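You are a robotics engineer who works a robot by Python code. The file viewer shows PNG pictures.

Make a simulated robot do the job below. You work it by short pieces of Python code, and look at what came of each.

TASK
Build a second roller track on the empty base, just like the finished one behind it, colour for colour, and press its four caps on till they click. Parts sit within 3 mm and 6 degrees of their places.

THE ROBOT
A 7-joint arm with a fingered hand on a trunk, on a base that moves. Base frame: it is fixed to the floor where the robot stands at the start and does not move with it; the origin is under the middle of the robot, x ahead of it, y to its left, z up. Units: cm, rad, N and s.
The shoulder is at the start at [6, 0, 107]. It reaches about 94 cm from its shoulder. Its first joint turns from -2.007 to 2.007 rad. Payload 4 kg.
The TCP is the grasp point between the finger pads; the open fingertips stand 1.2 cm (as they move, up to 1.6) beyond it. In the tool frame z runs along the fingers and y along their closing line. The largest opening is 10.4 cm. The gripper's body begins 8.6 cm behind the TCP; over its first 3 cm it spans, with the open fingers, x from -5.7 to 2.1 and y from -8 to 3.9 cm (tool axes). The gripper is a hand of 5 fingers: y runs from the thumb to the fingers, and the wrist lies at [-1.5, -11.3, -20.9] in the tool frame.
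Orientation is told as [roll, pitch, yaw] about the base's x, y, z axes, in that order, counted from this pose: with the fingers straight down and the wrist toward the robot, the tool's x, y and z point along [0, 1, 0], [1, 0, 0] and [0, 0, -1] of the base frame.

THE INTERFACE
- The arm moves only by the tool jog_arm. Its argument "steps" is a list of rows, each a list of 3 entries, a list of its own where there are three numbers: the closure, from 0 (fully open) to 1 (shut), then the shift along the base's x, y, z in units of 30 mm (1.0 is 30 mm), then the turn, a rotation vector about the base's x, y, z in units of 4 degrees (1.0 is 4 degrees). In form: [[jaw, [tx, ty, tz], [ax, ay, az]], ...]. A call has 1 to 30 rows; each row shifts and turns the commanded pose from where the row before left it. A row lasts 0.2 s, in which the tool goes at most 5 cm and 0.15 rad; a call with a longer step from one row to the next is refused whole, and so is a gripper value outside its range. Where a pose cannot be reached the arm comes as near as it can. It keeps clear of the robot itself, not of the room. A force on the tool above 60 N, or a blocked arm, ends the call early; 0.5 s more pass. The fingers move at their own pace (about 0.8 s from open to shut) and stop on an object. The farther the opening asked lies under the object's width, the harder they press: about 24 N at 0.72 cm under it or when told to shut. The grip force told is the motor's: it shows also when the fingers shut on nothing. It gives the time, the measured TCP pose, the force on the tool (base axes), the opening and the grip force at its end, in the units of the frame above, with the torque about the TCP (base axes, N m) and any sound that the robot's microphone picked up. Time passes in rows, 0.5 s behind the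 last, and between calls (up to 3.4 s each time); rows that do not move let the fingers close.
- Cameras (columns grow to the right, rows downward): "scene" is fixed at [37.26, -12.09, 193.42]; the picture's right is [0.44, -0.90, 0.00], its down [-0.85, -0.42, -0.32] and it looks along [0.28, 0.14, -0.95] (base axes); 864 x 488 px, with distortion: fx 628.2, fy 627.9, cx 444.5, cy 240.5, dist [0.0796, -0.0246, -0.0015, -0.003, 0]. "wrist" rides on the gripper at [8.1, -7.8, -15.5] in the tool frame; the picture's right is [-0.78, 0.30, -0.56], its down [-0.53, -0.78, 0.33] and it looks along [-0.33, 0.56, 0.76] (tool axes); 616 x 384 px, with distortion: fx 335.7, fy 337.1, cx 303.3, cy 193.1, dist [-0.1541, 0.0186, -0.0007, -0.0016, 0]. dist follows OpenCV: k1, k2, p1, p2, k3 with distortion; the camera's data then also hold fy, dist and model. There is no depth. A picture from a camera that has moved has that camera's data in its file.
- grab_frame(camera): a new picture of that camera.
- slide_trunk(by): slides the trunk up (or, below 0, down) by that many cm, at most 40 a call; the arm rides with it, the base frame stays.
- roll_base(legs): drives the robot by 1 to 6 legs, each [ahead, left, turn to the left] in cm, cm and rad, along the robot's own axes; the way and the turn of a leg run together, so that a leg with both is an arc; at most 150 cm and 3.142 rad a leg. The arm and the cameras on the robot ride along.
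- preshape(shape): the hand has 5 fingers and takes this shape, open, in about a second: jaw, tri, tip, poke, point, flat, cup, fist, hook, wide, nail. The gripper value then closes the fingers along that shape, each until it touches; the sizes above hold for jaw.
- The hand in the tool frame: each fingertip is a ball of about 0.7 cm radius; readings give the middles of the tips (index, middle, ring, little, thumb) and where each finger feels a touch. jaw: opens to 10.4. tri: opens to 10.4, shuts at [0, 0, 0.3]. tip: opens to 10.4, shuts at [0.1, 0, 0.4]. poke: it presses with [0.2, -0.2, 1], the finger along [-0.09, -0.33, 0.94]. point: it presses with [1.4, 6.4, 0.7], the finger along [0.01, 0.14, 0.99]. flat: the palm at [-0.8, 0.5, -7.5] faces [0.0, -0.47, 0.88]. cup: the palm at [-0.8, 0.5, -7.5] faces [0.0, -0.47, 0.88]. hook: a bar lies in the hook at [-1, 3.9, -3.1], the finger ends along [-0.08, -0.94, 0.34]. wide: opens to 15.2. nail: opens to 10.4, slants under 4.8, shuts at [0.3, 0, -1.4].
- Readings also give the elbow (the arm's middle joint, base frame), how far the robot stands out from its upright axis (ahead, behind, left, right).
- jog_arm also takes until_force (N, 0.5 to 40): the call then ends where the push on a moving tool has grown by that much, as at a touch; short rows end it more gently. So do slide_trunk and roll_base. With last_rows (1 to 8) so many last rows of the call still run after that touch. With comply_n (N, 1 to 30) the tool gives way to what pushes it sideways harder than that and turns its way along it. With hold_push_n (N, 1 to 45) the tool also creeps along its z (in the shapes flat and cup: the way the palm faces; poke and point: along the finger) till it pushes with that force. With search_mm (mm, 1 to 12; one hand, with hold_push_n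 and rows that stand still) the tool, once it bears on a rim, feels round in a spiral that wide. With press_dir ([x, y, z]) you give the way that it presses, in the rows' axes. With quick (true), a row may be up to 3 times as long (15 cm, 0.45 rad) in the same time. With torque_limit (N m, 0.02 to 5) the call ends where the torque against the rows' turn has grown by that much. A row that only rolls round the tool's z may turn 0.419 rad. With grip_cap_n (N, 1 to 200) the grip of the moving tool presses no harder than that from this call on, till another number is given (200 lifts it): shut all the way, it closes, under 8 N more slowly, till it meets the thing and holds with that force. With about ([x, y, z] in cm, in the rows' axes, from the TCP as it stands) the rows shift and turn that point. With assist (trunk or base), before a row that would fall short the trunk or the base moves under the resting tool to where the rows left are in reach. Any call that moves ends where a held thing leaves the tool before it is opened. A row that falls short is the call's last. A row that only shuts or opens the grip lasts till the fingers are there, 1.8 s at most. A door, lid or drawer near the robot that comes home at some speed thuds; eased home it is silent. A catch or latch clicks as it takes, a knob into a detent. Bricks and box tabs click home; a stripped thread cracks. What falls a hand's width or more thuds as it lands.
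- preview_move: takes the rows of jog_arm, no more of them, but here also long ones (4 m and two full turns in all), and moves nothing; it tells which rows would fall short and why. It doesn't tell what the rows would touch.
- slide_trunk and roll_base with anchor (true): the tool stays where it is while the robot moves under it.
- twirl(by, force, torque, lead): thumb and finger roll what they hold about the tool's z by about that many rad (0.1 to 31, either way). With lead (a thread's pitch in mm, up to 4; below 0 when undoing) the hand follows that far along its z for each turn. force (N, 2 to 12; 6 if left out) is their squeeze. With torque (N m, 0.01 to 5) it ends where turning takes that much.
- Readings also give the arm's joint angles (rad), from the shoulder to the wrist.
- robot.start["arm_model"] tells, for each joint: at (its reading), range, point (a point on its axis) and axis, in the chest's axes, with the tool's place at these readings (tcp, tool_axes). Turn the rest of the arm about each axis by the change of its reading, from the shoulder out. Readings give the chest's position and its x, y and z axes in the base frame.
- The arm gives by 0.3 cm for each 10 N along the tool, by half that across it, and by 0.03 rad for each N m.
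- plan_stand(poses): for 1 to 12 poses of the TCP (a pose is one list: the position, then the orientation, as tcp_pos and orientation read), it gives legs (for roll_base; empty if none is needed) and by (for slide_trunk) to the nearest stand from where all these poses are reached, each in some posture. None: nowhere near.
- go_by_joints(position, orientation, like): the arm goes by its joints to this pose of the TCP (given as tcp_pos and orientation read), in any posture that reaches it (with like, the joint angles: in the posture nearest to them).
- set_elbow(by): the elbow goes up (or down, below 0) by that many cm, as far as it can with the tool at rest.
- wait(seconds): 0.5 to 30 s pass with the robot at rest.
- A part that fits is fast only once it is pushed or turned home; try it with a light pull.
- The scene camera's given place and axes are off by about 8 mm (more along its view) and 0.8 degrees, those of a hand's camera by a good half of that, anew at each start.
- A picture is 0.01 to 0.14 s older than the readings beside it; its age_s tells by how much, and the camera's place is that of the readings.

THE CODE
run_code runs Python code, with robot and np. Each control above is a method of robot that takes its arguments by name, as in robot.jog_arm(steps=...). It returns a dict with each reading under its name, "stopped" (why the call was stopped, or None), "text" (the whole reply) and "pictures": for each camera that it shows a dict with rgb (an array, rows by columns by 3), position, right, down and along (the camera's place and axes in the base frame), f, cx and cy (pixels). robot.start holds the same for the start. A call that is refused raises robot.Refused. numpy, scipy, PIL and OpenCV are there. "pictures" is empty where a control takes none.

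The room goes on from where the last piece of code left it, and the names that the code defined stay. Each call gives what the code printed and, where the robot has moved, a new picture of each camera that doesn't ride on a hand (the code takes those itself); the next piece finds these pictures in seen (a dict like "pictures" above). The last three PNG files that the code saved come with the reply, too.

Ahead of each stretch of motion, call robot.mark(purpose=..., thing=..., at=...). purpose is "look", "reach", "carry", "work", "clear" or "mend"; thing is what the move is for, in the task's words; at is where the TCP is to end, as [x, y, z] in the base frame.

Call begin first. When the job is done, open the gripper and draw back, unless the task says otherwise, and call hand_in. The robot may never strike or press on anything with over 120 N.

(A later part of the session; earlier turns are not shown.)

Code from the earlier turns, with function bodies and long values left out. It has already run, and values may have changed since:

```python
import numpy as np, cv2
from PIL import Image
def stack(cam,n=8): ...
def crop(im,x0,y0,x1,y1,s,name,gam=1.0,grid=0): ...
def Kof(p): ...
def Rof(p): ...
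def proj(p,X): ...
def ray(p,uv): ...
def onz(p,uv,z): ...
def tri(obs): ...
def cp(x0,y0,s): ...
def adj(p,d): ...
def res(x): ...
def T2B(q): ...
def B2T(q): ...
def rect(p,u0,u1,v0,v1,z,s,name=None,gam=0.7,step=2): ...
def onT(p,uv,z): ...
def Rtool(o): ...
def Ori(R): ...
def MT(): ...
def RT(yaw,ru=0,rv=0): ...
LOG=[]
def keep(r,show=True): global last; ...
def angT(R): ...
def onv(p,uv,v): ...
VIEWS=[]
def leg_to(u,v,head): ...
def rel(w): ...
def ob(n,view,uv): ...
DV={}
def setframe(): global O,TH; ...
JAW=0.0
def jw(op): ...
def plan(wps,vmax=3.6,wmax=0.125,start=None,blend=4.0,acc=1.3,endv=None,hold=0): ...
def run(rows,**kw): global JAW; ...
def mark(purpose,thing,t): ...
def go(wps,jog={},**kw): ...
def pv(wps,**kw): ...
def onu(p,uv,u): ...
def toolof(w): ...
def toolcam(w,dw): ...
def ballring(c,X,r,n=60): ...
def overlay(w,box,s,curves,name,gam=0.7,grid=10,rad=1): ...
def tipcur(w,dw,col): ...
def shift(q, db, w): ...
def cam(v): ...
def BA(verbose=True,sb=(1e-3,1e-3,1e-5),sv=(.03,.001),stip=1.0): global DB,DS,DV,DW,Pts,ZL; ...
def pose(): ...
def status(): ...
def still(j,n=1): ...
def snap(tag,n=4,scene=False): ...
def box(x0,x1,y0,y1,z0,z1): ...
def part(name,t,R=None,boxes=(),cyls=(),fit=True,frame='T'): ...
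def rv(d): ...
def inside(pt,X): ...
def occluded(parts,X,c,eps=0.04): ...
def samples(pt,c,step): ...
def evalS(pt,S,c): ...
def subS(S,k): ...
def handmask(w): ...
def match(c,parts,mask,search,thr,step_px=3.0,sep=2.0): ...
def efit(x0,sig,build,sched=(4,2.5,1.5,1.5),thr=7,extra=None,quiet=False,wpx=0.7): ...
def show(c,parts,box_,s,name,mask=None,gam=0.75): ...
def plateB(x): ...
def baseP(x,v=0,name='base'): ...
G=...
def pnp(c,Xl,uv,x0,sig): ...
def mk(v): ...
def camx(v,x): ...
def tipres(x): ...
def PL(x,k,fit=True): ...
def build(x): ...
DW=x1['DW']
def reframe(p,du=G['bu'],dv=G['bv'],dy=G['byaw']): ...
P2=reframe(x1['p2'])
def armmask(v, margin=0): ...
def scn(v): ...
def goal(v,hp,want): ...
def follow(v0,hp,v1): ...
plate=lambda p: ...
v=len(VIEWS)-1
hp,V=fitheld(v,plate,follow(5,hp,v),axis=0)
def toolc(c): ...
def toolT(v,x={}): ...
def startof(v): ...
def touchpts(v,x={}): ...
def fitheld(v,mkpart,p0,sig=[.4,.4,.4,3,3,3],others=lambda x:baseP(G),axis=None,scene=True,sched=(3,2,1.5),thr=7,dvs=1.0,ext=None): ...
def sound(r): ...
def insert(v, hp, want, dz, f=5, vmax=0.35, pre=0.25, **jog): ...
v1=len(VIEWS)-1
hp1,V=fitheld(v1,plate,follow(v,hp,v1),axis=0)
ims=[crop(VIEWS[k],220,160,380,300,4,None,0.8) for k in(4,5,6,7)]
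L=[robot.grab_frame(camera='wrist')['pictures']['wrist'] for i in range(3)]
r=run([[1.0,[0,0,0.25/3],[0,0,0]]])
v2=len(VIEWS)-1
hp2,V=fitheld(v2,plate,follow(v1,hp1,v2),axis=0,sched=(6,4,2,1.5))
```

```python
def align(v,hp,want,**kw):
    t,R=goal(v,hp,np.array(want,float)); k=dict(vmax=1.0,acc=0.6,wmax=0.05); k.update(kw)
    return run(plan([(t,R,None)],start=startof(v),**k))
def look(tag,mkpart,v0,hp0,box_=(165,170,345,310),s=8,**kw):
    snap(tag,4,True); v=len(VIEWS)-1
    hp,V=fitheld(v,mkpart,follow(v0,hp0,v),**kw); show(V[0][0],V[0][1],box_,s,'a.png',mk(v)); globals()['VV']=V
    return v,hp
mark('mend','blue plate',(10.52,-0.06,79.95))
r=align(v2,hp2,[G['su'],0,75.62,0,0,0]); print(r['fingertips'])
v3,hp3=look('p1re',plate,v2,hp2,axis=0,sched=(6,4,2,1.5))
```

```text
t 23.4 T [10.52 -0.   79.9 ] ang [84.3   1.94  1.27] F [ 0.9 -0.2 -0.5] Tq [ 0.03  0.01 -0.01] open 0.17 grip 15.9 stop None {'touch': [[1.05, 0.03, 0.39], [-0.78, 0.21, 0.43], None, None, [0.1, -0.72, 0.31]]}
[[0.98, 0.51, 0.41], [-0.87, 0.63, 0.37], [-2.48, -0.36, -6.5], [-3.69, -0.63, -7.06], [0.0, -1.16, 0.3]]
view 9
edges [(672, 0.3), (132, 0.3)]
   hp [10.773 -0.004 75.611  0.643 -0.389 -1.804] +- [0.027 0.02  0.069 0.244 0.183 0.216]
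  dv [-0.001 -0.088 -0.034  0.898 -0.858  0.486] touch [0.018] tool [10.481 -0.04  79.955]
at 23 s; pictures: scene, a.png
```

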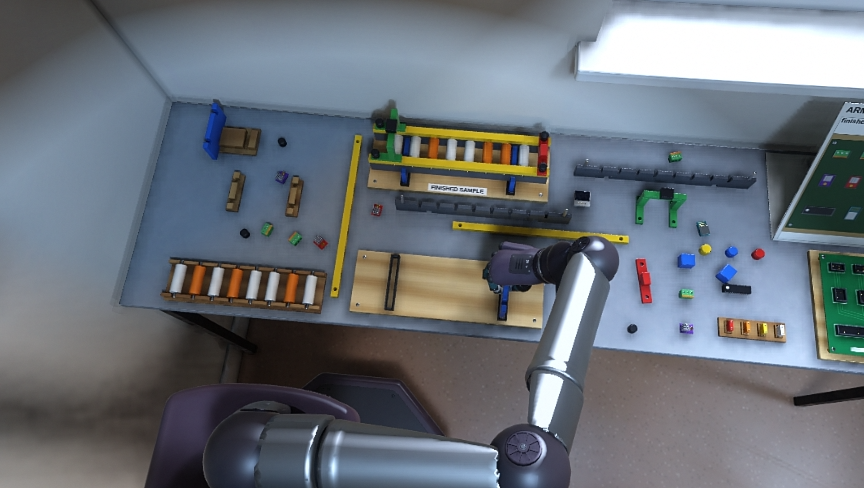

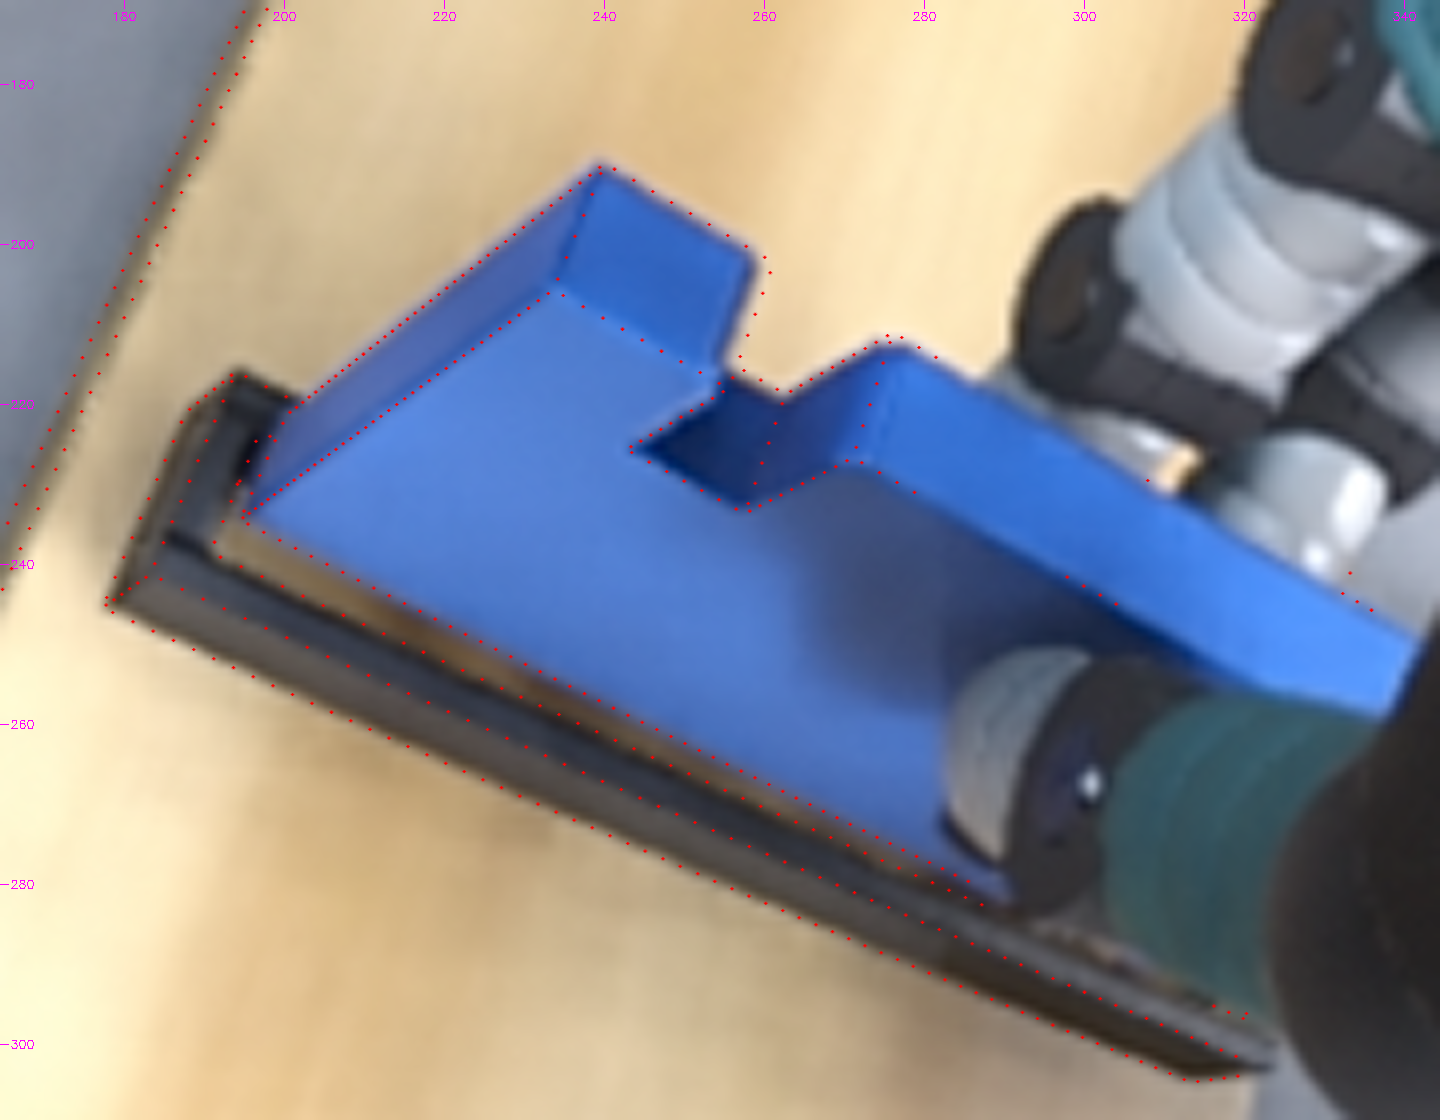

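```python
r=align(v3,hp3,[G['su'],0,75.5,0,0,0]); print(r['fingertips'])
v4,hp4=look('p1re2',plate,v3,hp3,axis=0,sched=(5,3,2,1.5))
```

```text
t 24.4 T [10.59  0.11 79.76] ang [86.09  1.24  1.36] F [ 0.4 -0.6 -0.1] Tq [ 0.01 -0.01 -0.01] open 0.17 grip 16.3 stop None {'touch': [[1.01, 0.16, 0.4], [-0.74, 0.22, 0.41], None, None, [0.1, -0.83, 0.27]]}
[[0.98, 0.51, 0.41], [-0.87, 0.63, 0.37], [-2.48, -0.36, -6.5], [-3.69, -0.63, -7.06], [0.0, -1.16, 0.3]]
view 10
edges [(637, 0.29), (132, 0.29)]
   hp [10.906 -0.019 75.52   0.    -0.357  0.05 ] +- [0.025 0.02  0.062 0.243 0.176 0.217]
  dv [-0.068 -0.049 -0.124 -1.037 -1.858 -0.368] touch [0.026] tool [10.605 -0.001 79.849]
at 24 s; pictures: scene, a.png
```

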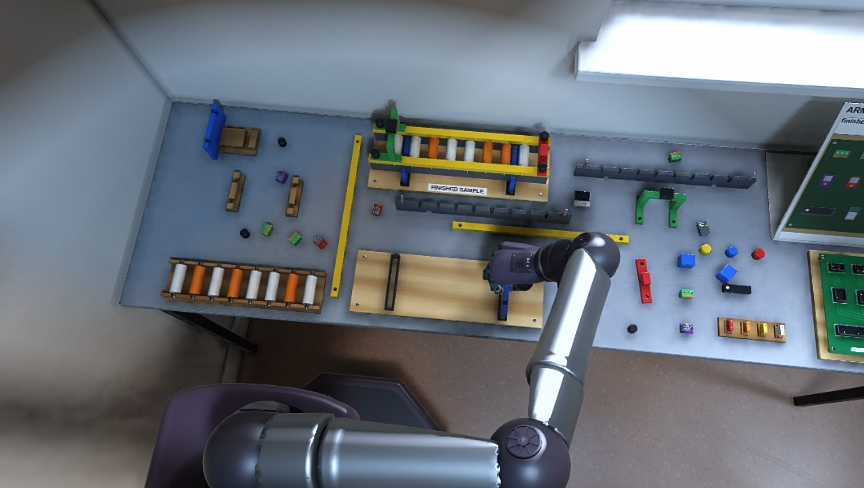

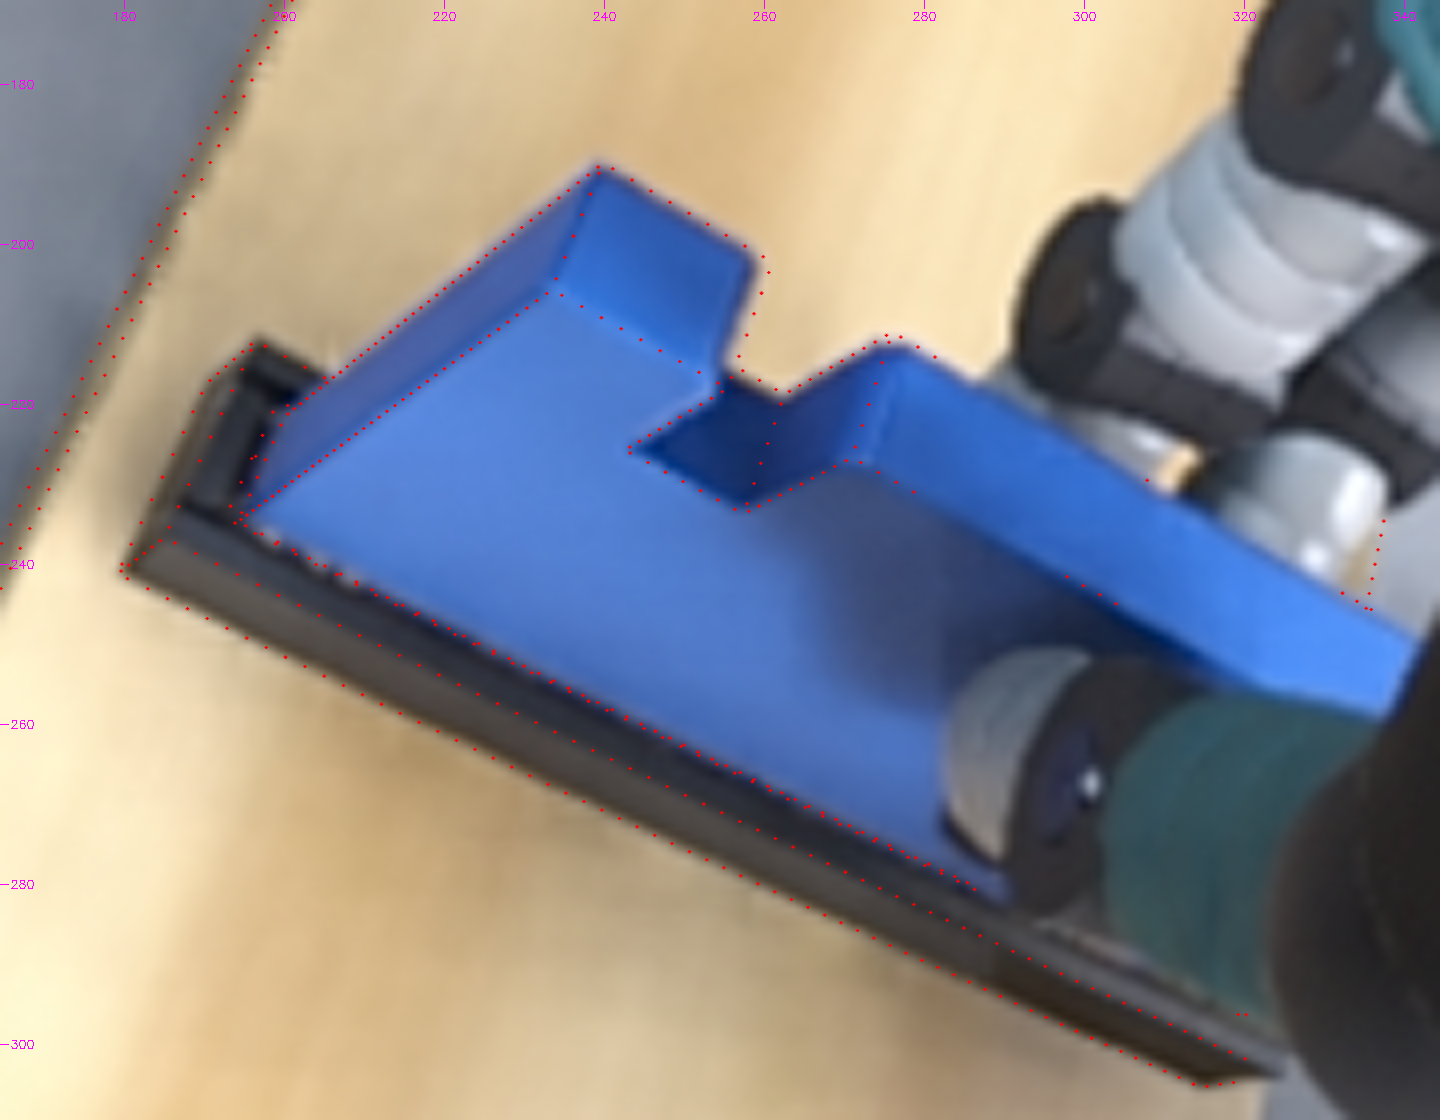

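```python
def rowT(d,j=None,rot=(0,0,0)): return [float(JAW if j is None else j),[float(z) for z in MT().T@np.array(d,float)/3],[float(z) for z in MT().T@np.array(rot,float)/4]]
mark('carry','blue plate',(10.5,0,78.5))
r=run([rowT((-0.1,0.02,-0.05)),rowT((0,0,-0.15)),rowT((0,0,-0.15)),rowT((0,0,-0.15))]); print(r['fingertips'])
v5,hp5=look('p1mouth',plate,v4,hp4,axis=0,sched=(5,3,2,1.5))
```

```text
t 25.5 T [10.51 -0.09 79.4 ] ang [86.12  1.22  1.47] F [-1.4 -1.3 -0.6] Tq [0.01 0.02 0.04] open 0.2 grip 16.4 stop None {'touch': [[0.8, 0.18, 0.29], [-0.71, 0.13, 0.4], None, None, [0.08, -0.84, 0.29]]}
[[0.87, 0.53, 0.4], [-0.65, 0.53, 0.4], [-2.48, -0.36, -6.5], [-3.69, -0.63, -7.06], [0.0, -1.16, 0.3]]
view 11
edges [(602, 0.27), (134, 0.32)]
   hp [10.858 -0.047 75.019  0.029 -1.394  0.069] +- [0.058 0.033 0.076 0.385 0.68  0.337]
  dv [ 0.012 -0.007  0.089  1.528 -1.093  0.69 ] touch [0.038] tool [10.469 -0.016 79.348]
at 26 s; pictures: scene, a.png
```

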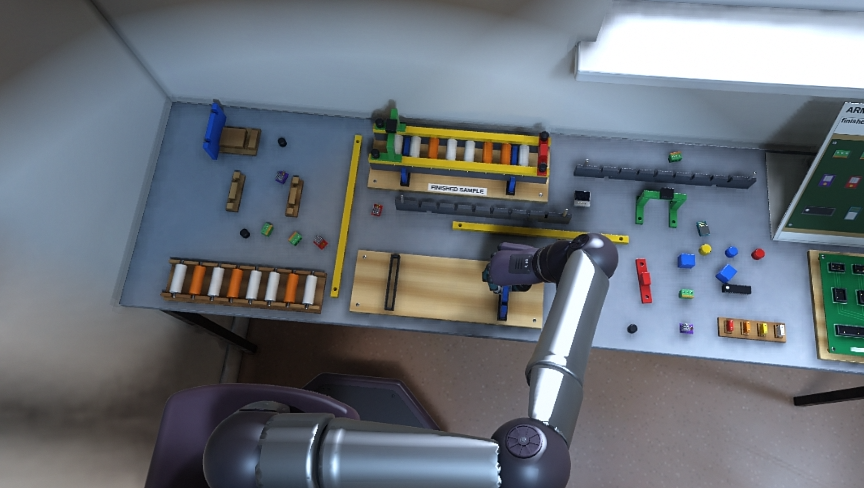

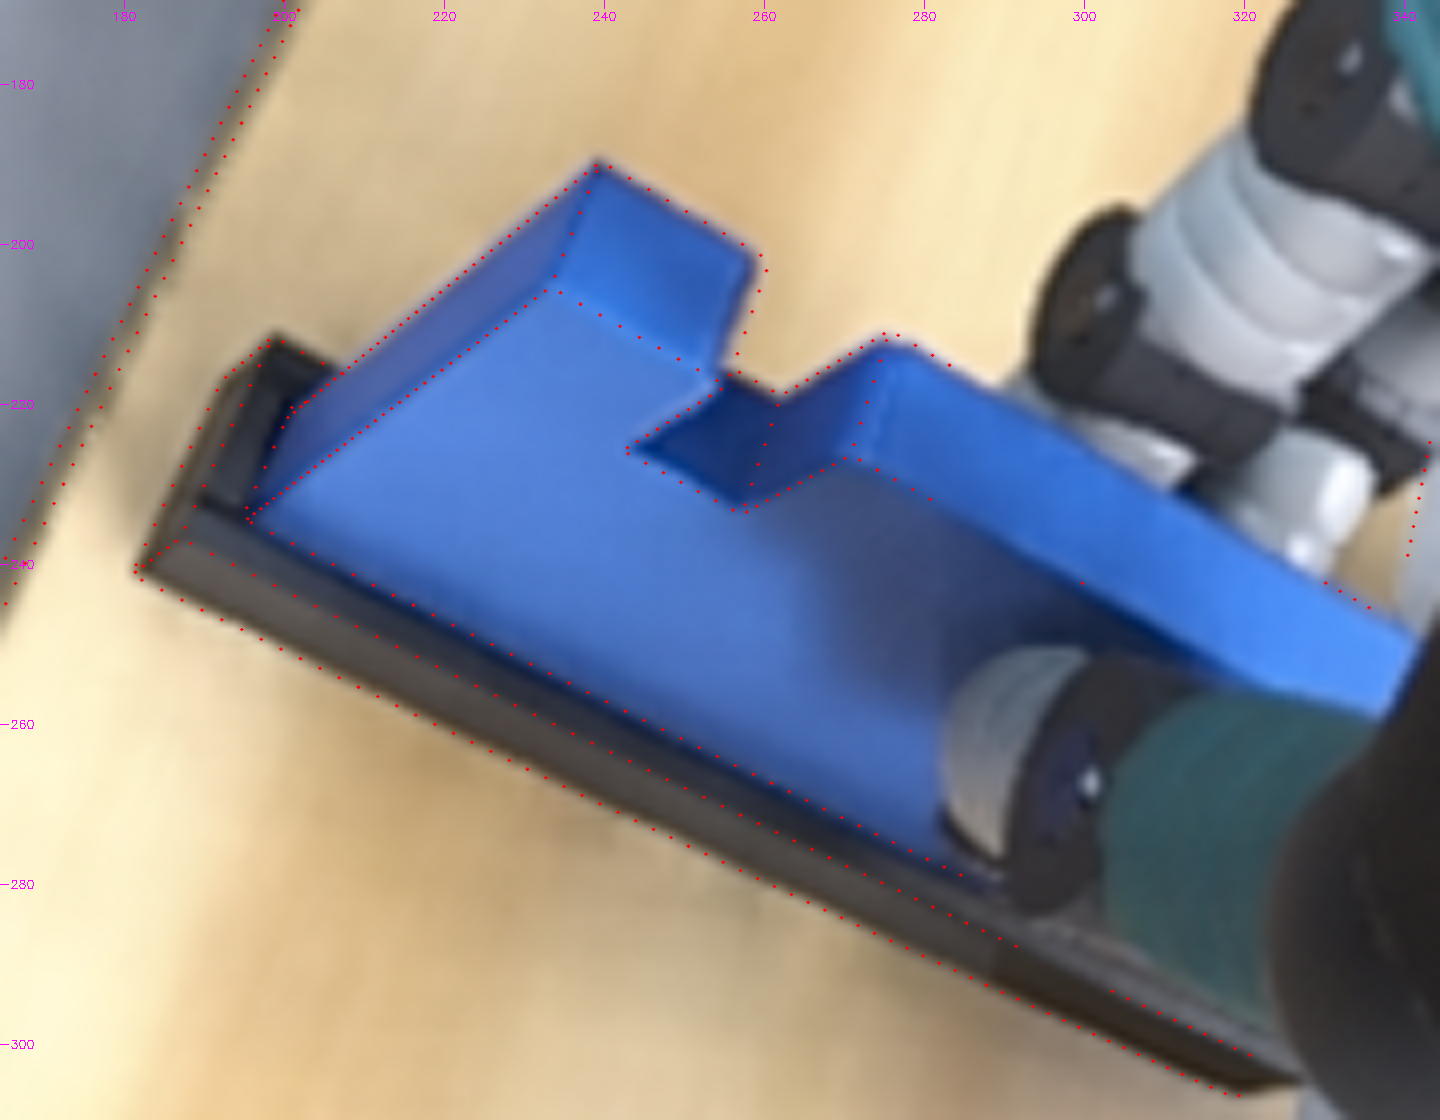

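```python
r=run([rowT((0,0.01,-0.28))]*4,until_force=6); print(r['fingertips'],sound(r))
v6,hp6=look('p1seat',plate,v5,hp5,axis=0,sched=(4,3,2,1.5))
```

```text
t 26.6 T [10.6  -0.05 78.5 ] ang [86.13  1.23  1.48] F [ 1.  -1.2  5.1] Tq [-0.06  0.02  0.06] open 0.3 grip 15.8 stop None {'touch': [[0.81, 0.05, 0.39], [-0.91, 0.25, 0.44], None, None, [0.08, -0.74, 0.26]]}
[[0.82, 0.5, 0.43], [-0.9, 0.62, 0.52], [-2.48, -0.36, -6.5], [-3.69, -0.63, -7.06], [0.13, -1.13, 0.2]] []
view 12
edges [(589, 0.27), (125, 0.29)]
   hp [10.854 -0.034 74.167 -1.009 -1.2    0.052] +- [0.055 0.035 0.075 0.392 0.639 0.325]
  dv [ 0.042 -0.08   0.078  1.357 -1.113  1.909] touch [0.013] tool [10.499  0.005 78.504]
at 27 s; pictures: scene, a.png
```

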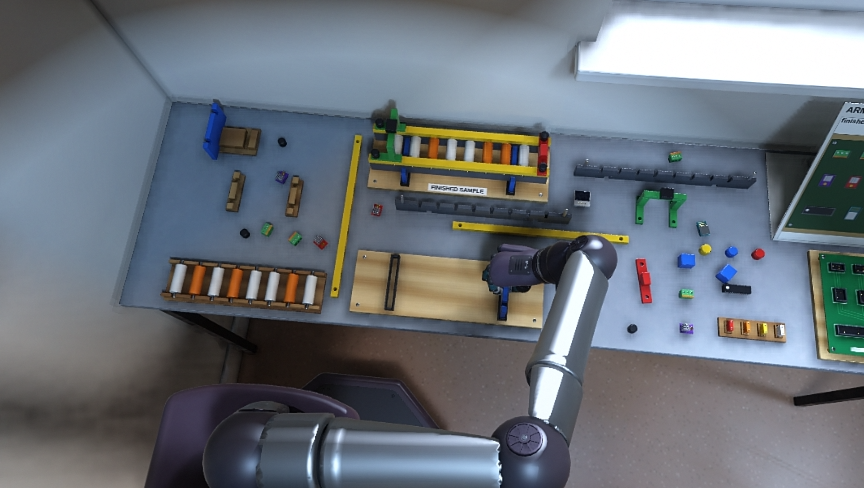

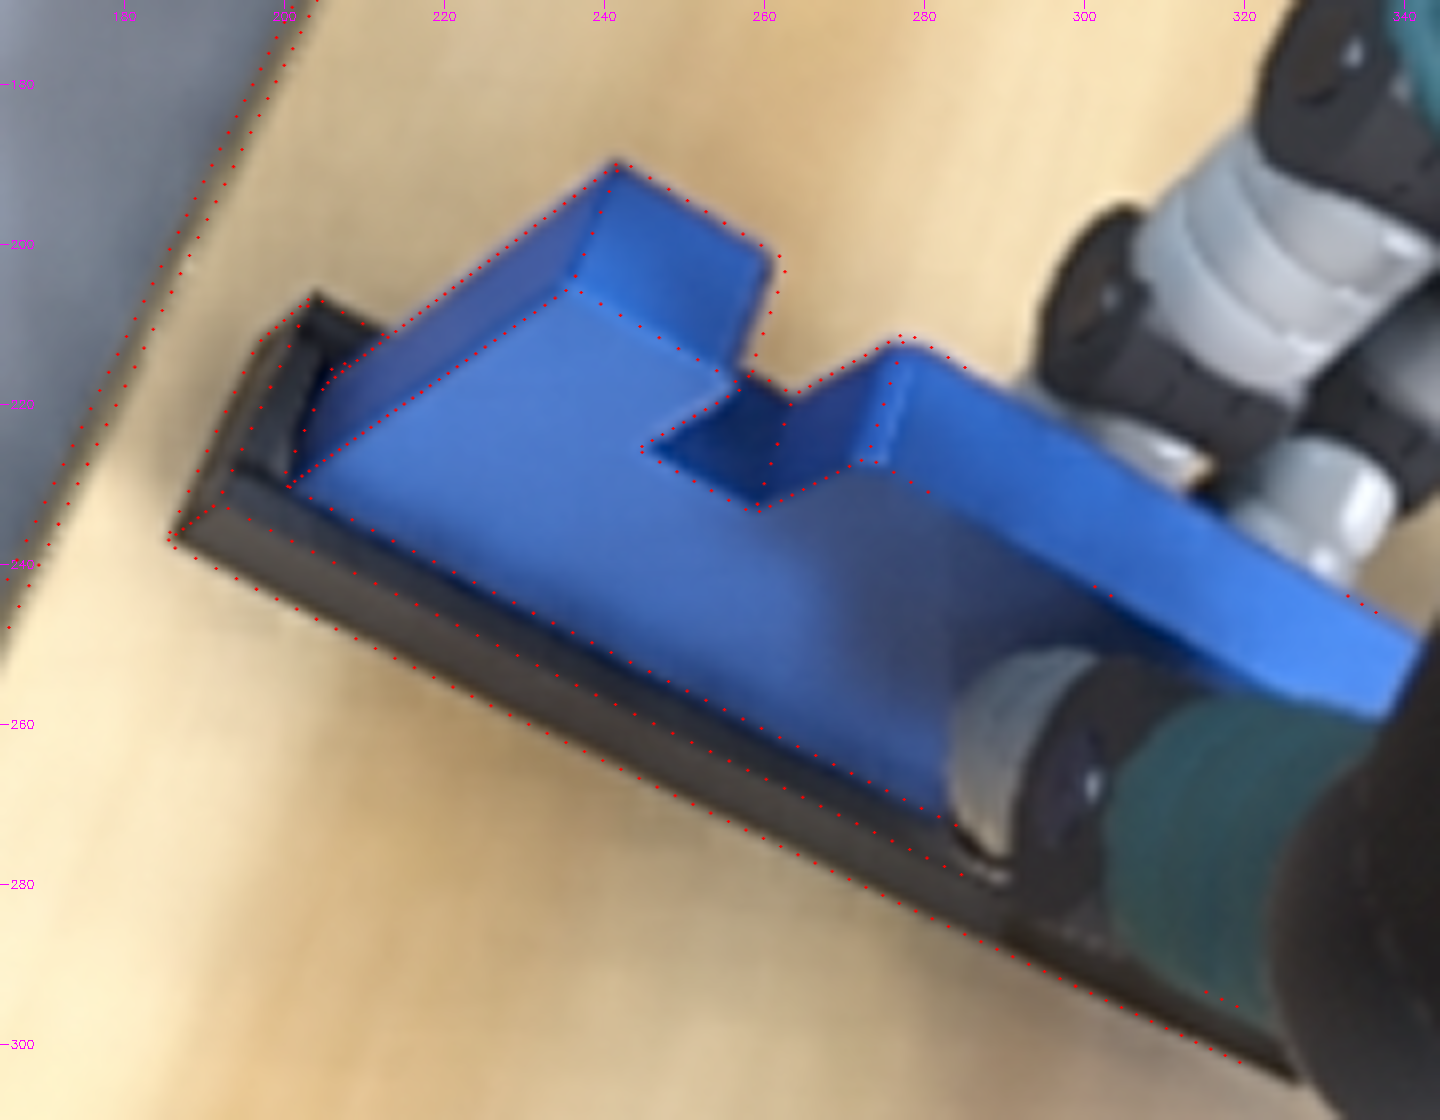

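```python
mark('clear','blue plate',(9,1,84))
p,R=pose(); pT=B2T(p)
rows=still(jw(2.6),1)+plan([((pT[0],pT[1],83.5),R,jw(2.8),2),((6,2,85.5),RT(88),jw(3.5))],vmax=3)
rows[1][0]=jw(2.6)
for q in rows[1:]: q[0]=min(q[0],jw(2.6))
r=run(rows,grip_cap_n=200)
w=snap('p1done',4,True); crop(w,0,0,616,384,2,'b.png',0.8,40)
mark('reach','blue plate',(-50.8,28.0,78.2))
keep(robot.preshape(shape='jaw')); JAW=0
wps=[((-25,11,86.5),RT(90),jw(6),12),((-50.8,28.0,85),RT(90),jw(3.4),4),((-50.8,28.0,81.3),RT(90),jw(3.2))]
pv(wps); r=go(wps); print(r['fingertips'])
w=snap('p2above',4,True); v=len(VIEWS)-1
show(cam(v),[plate(P2)],(150,120,400,384),4,'a.png',mk(v))
```

```text
t 30.2 T [ 6.02  2.   85.22] ang [88.09 -0.23  0.21] F [-0.1 -0.5 -0.4] Tq [0.02 0.02 0.  ] open 3.48 grip 0.1 stop None {}
view 13
t 31.1 T [ 6.    2.   85.22] ang [88.11 -0.24  0.25] F [ 0.  -1.1  0. ] Tq [-0.01 -0.04  0.02] open 9.59 grip 0.0 stop None {}
22 every row is in reach
t 38.0 T [-51.17  28.1   81.17] ang [90.02  0.07 -0.26] F [-0.5  0.1  0.4] Tq [-0.02 -0.02 -0.03] open 3.32 grip 0.1 stop None {}
[[0.6, 2.31, 0.37], [-1.11, 2.27, 0.33], [-2.83, 2.37, -0.04], [-4.32, 2.64, -1.15], [-0.05, -2.4, 0.33]]
view 14
at 38 s; pictures: scene, b.png, a.png
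```

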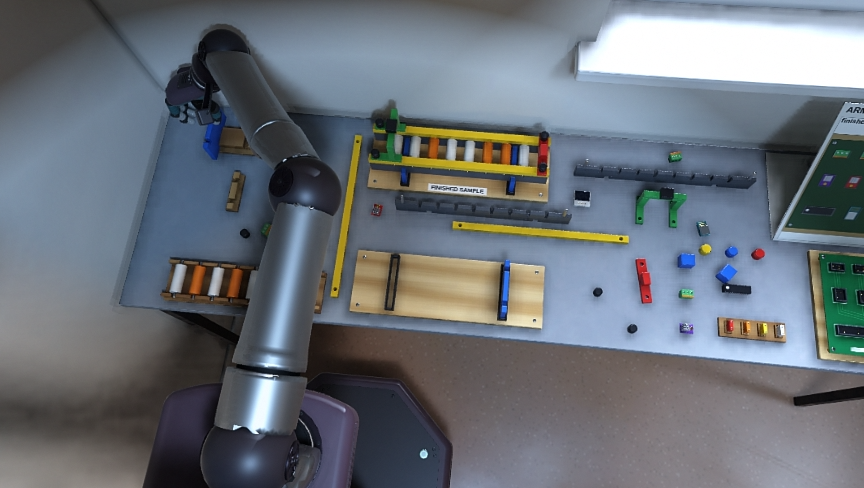

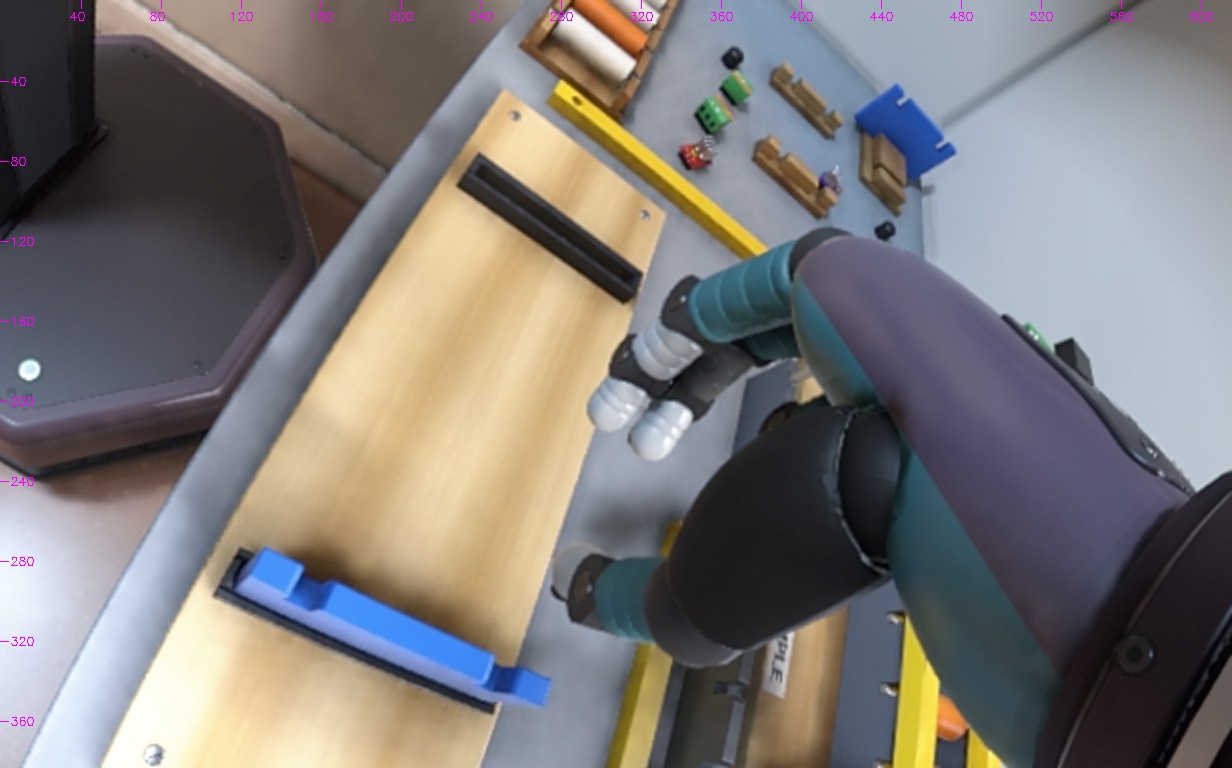

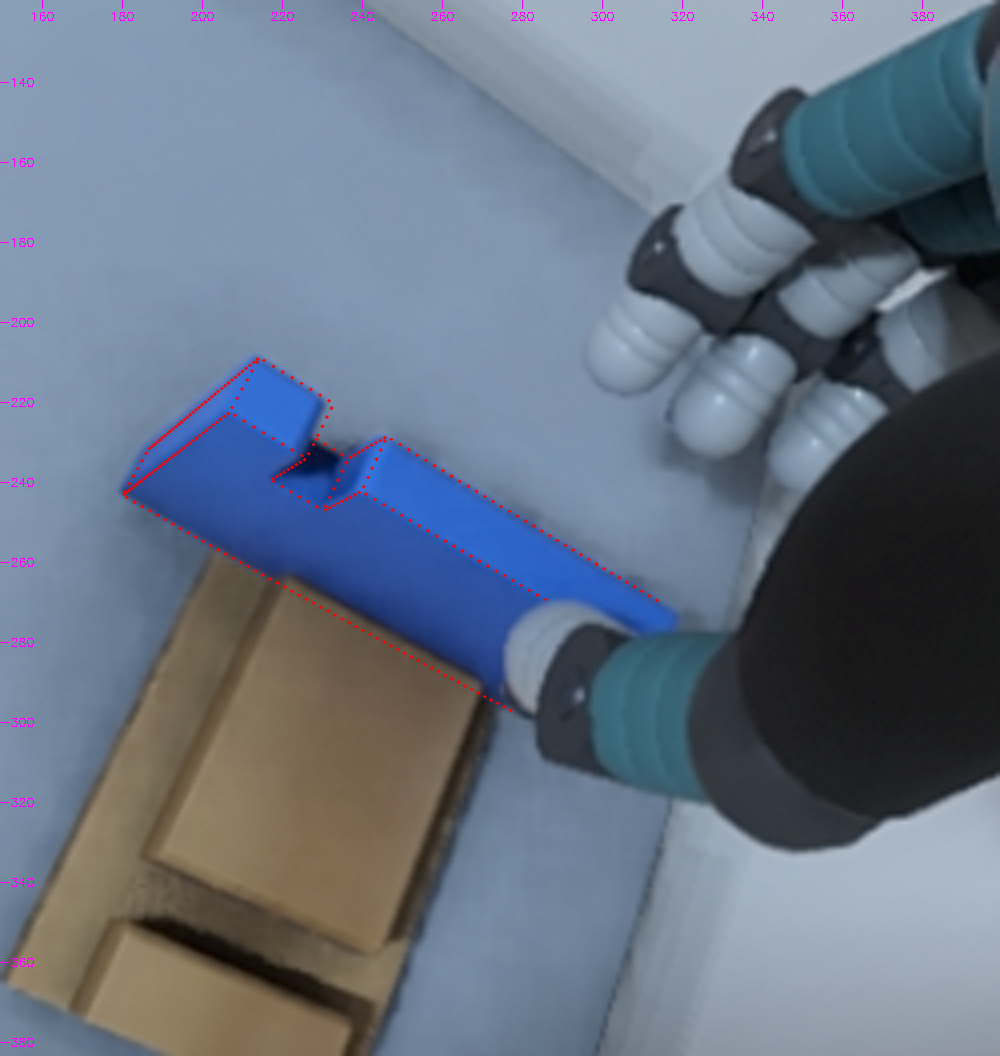

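```python
def locate(v,parts,sched=(5,3,1.5),dvs=1.0):
    k='_dv%d'%v
    x=efit({k:np.zeros(6)},{k:np.array([.08,.08,.08,.002,.002,.002])*dvs},lambda x:[(camx(v,x),parts,mk(v))],sched=sched); DV[v]=x[k]; print('  dv',DV[v]*[1,1,1,1000,1000,1000],'tool',toolT(v)[0])
rack=part('rack',(0,0,0),None,[box(-49.9,-45.1,25.9,30,73.5,75.2)],fit=False)
locate(v,[plate(P2),rack]); print(P2)
tgt=(P2[0]-0.3,P2[1]-0.4,77.8); mark('reach','blue plate',tgt)
r=run(plan([(tgt,RT(90),jw(2.8))],start=startof(v),vmax=1.6,acc=0.8))
r=run(still(1.0,1)); print(r['fingertips'])
w=snap('p2grip',4,True); v=len(VIEWS)-1
hp,V=fitheld(v,plate,P2,others=lambda x:[rack],sched=(6,4,2,1.5),dvs=0.5); show(V[0][0],V[0][1],(165,170,385,320),7,'a.png',mk(v))
```

```text
edges [(141, 0.21)]
  dv [ 0.062  0.012 -0.014  1.034 -0.586  0.762] tool [-51.163  28.166  81.22 ]
[-50.517  28.003  73.792   0.019  -0.131  -0.074]
t 39.5 T [-50.54  27.66  77.83] ang [90.04  0.05  0.08] F [-0.2 -0.7 -0.4] Tq [ 0.02 -0.01 -0.05] open 2.84 grip 0.1 stop None {}
t 41.0 T [-50.55  27.67  77.83] ang [90.08  0.11  0.12] F [-2.6 -0.1  0.8] Tq [-0.02  0.02  0.06] open 0.0 grip 24.3 stop None {'mean force': [-0.15, 0.51, 0.66], 'touch': [[0.7, 0.05, 0.51], [-0.99, 0.02, 0.35], [-2.86, -0.1, 0.08], [-4.39, -0.29, -1.11], [0.01, -0.9, 0.32]]}
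[[0.7, 0.42, 0.37], [-1.0, 0.55, 0.22], [-2.83, 0.38, 0.11], [-4.27, 0.33, -1.18], [-0.06, -1.43, 0.39]]
view 15
edges [(51, 0.27), (17, 1.15)]
   hp [-50.479  28.158  73.646   0.985  -4.466  -0.568] +- [0.087 0.057 0.193 0.422 0.406 0.649]
  dv [ 0.005 -0.01   0.001 -0.187 -0.096 -0.036] touch [] tool [-50.564  27.666  77.839]
at 41 s; pictures: scene, a.png
```

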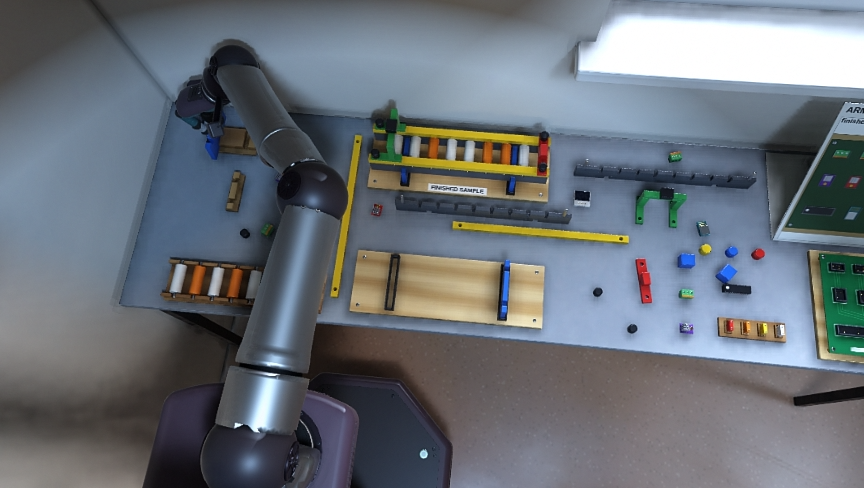

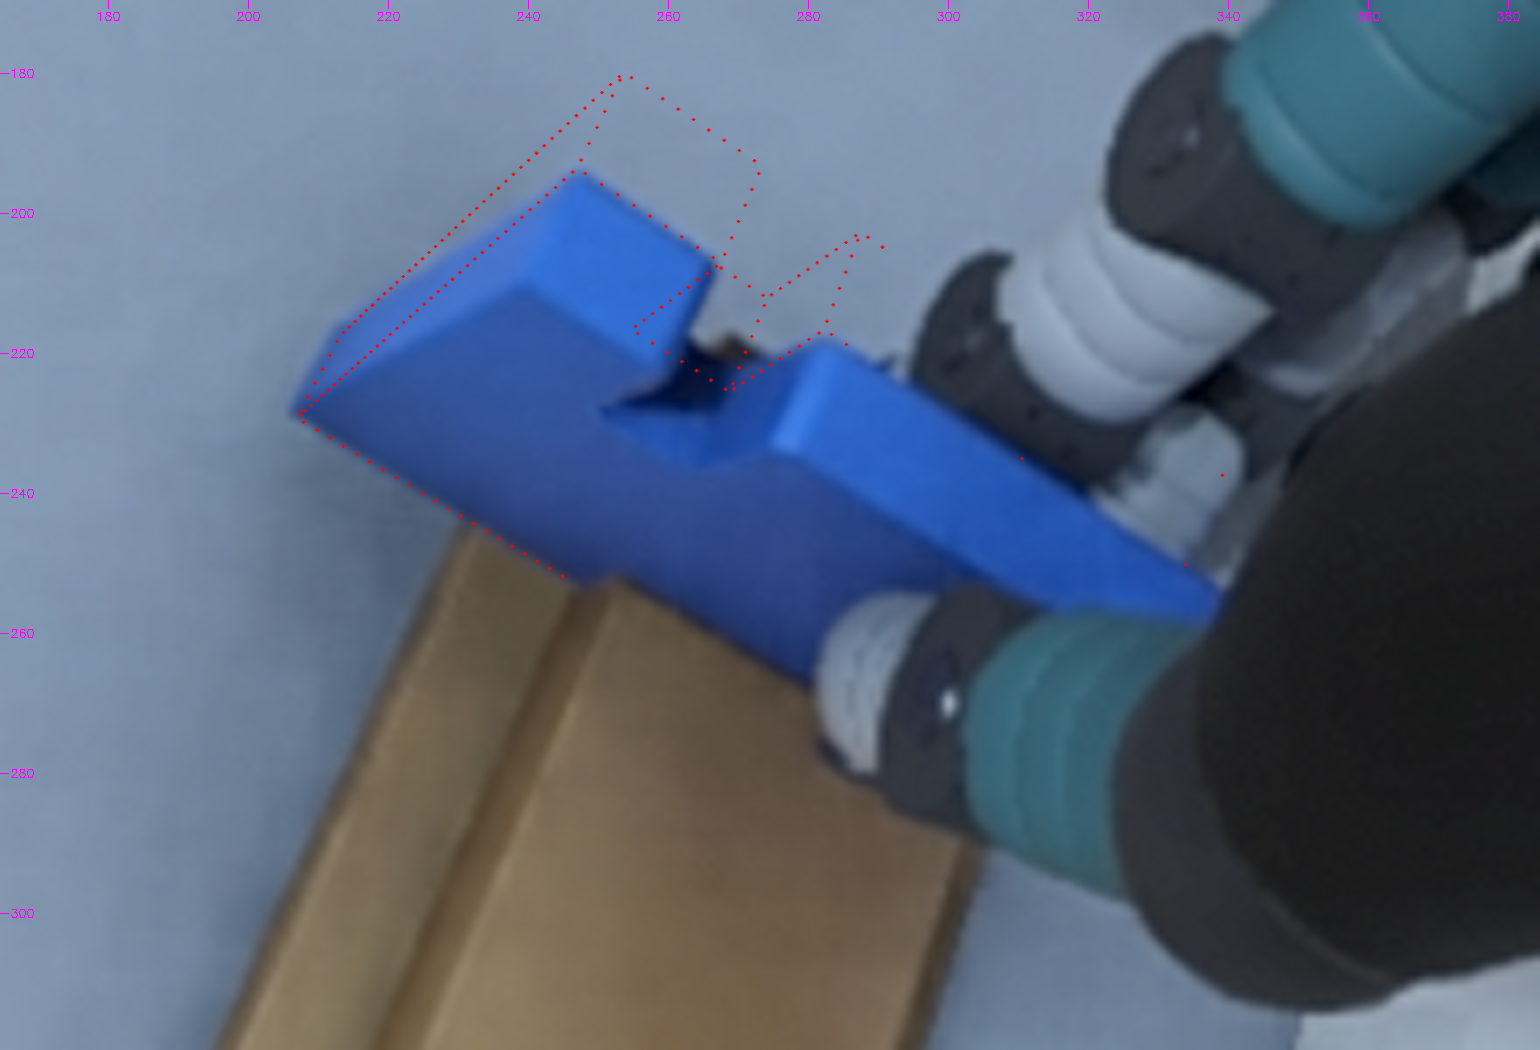

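```python
mark('carry','blue plate',(-11.1,-0.4,78.2))
p,R=pose(); pT=B2T(p)
wps=[((pT[0],pT[1],84.5),RT(90),None,3),((-27,9,85.5),RT(91),None,10),((-11.3,-0.4,84.5),RT(92,0,-4),None,3),((-11.3,-0.4,81.0),RT(92,0,-4),None)]
pv(wps); r=go(wps); print(r['fingertips'])
w=snap('p2over',4,True); v=len(VIEWS)-1
crop(w,165,170,385,320,7,'a.png',0.75,20)
```

```text
19 every row is in reach
t 46.2 T [-11.41  -0.45  81.25] ang [92.06 -0.28 -3.98] F [-0.2 -0.2 -0.7] Tq [-0.01  0.    0.  ] open 0.0 grip 23.8 stop None {'touch': [[0.78, 0.36, 0.51], [-0.98, 0.08, 0.33], [-2.75, -0.18, -0.03], [-4.03, -0.3, -1.31], [-0.02, -0.7, 0.32]]}
[[0.64, 0.69, 0.48], [-1.12, 0.55, 0.4], [-2.73, 0.27, 0.04], [-4.18, 0.18, -1.32], [0.06, -1.09, 0.22]]
view 16
at 46 s; pictures: scene, a.png
```

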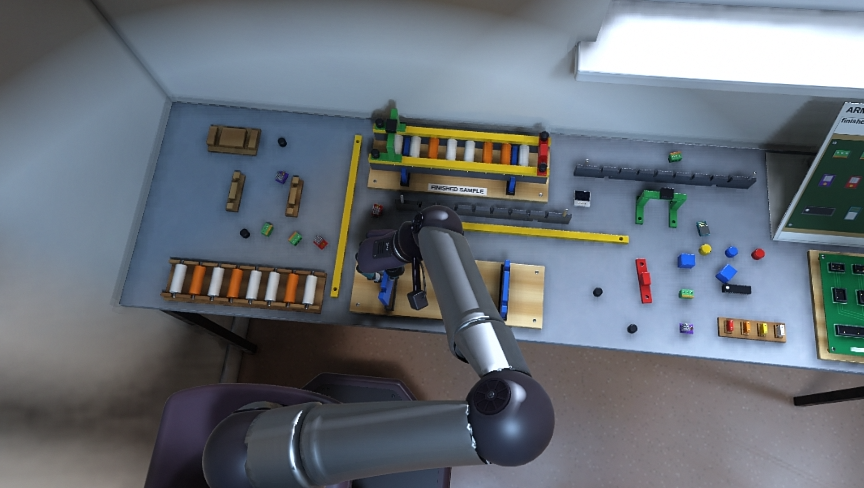

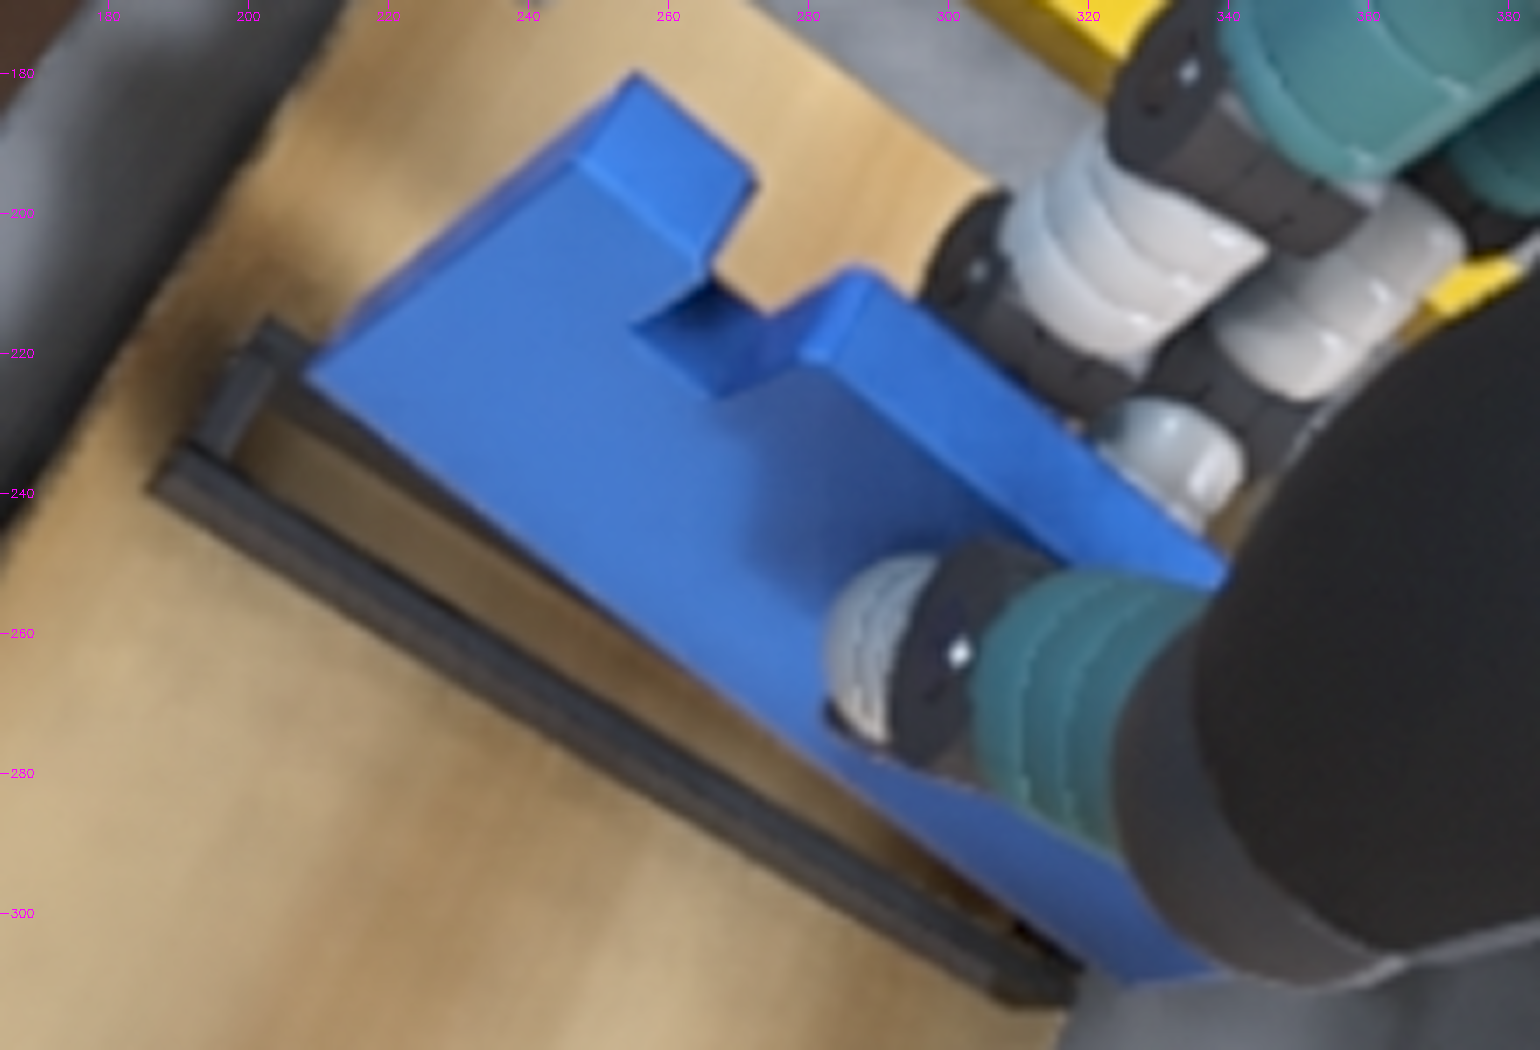

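```python
q=cp(165,170,7); H=G['pH']; t2=G['pt']/2
hp=pnp(cam(v),[(t2,-5,0),(t2,-5,H),(-t2,-5,H),(-t2,-3.77,H),(t2,-3.77,H-1.36),(t2,-2.86,H-1.36),(t2,5,0)],[q(303,376),q(577,161),q(636,68),q(764,180),q(628,328),q(716,402),q(1133,988)],np.array([-11,0,77.2,0,-2,-6]),np.array([1,.5,.5,3,6,6]))
PR=np.array([G['su'],0,G['zb'],0,0,0])
oth=lambda x:baseP(G)+[plate(PR)]
hp,V=fitheld(v,plate,hp,others=oth,sched=(3,2,1.5)); show(V[0][0],V[0][1],(165,170,385,320),7,'a.png',mk(v))
t,R=goal(v,hp,np.array([-G['su'],0,75.6,0,0,0])); print(t,angT(R))
```

```text
pnp [-10.812  -0.082  77.186   0.237  -4.836  -4.839] 0.28568515941361844
edges [(400, 0.25), (175, 0.3)]
   hp [-10.807  -0.108  77.018  -0.289  -4.998  -5.075] +- [0.031 0.023 0.089 0.238 0.237 0.189]
  dv [-0.029  0.017 -0.011 -0.859  0.479 -0.154] touch [] tool [-11.395  -0.482  81.235]
[-10.986  -0.429  79.848] [97.159  0.095  1.04 ]
at 46 s; pictures: a.png
```

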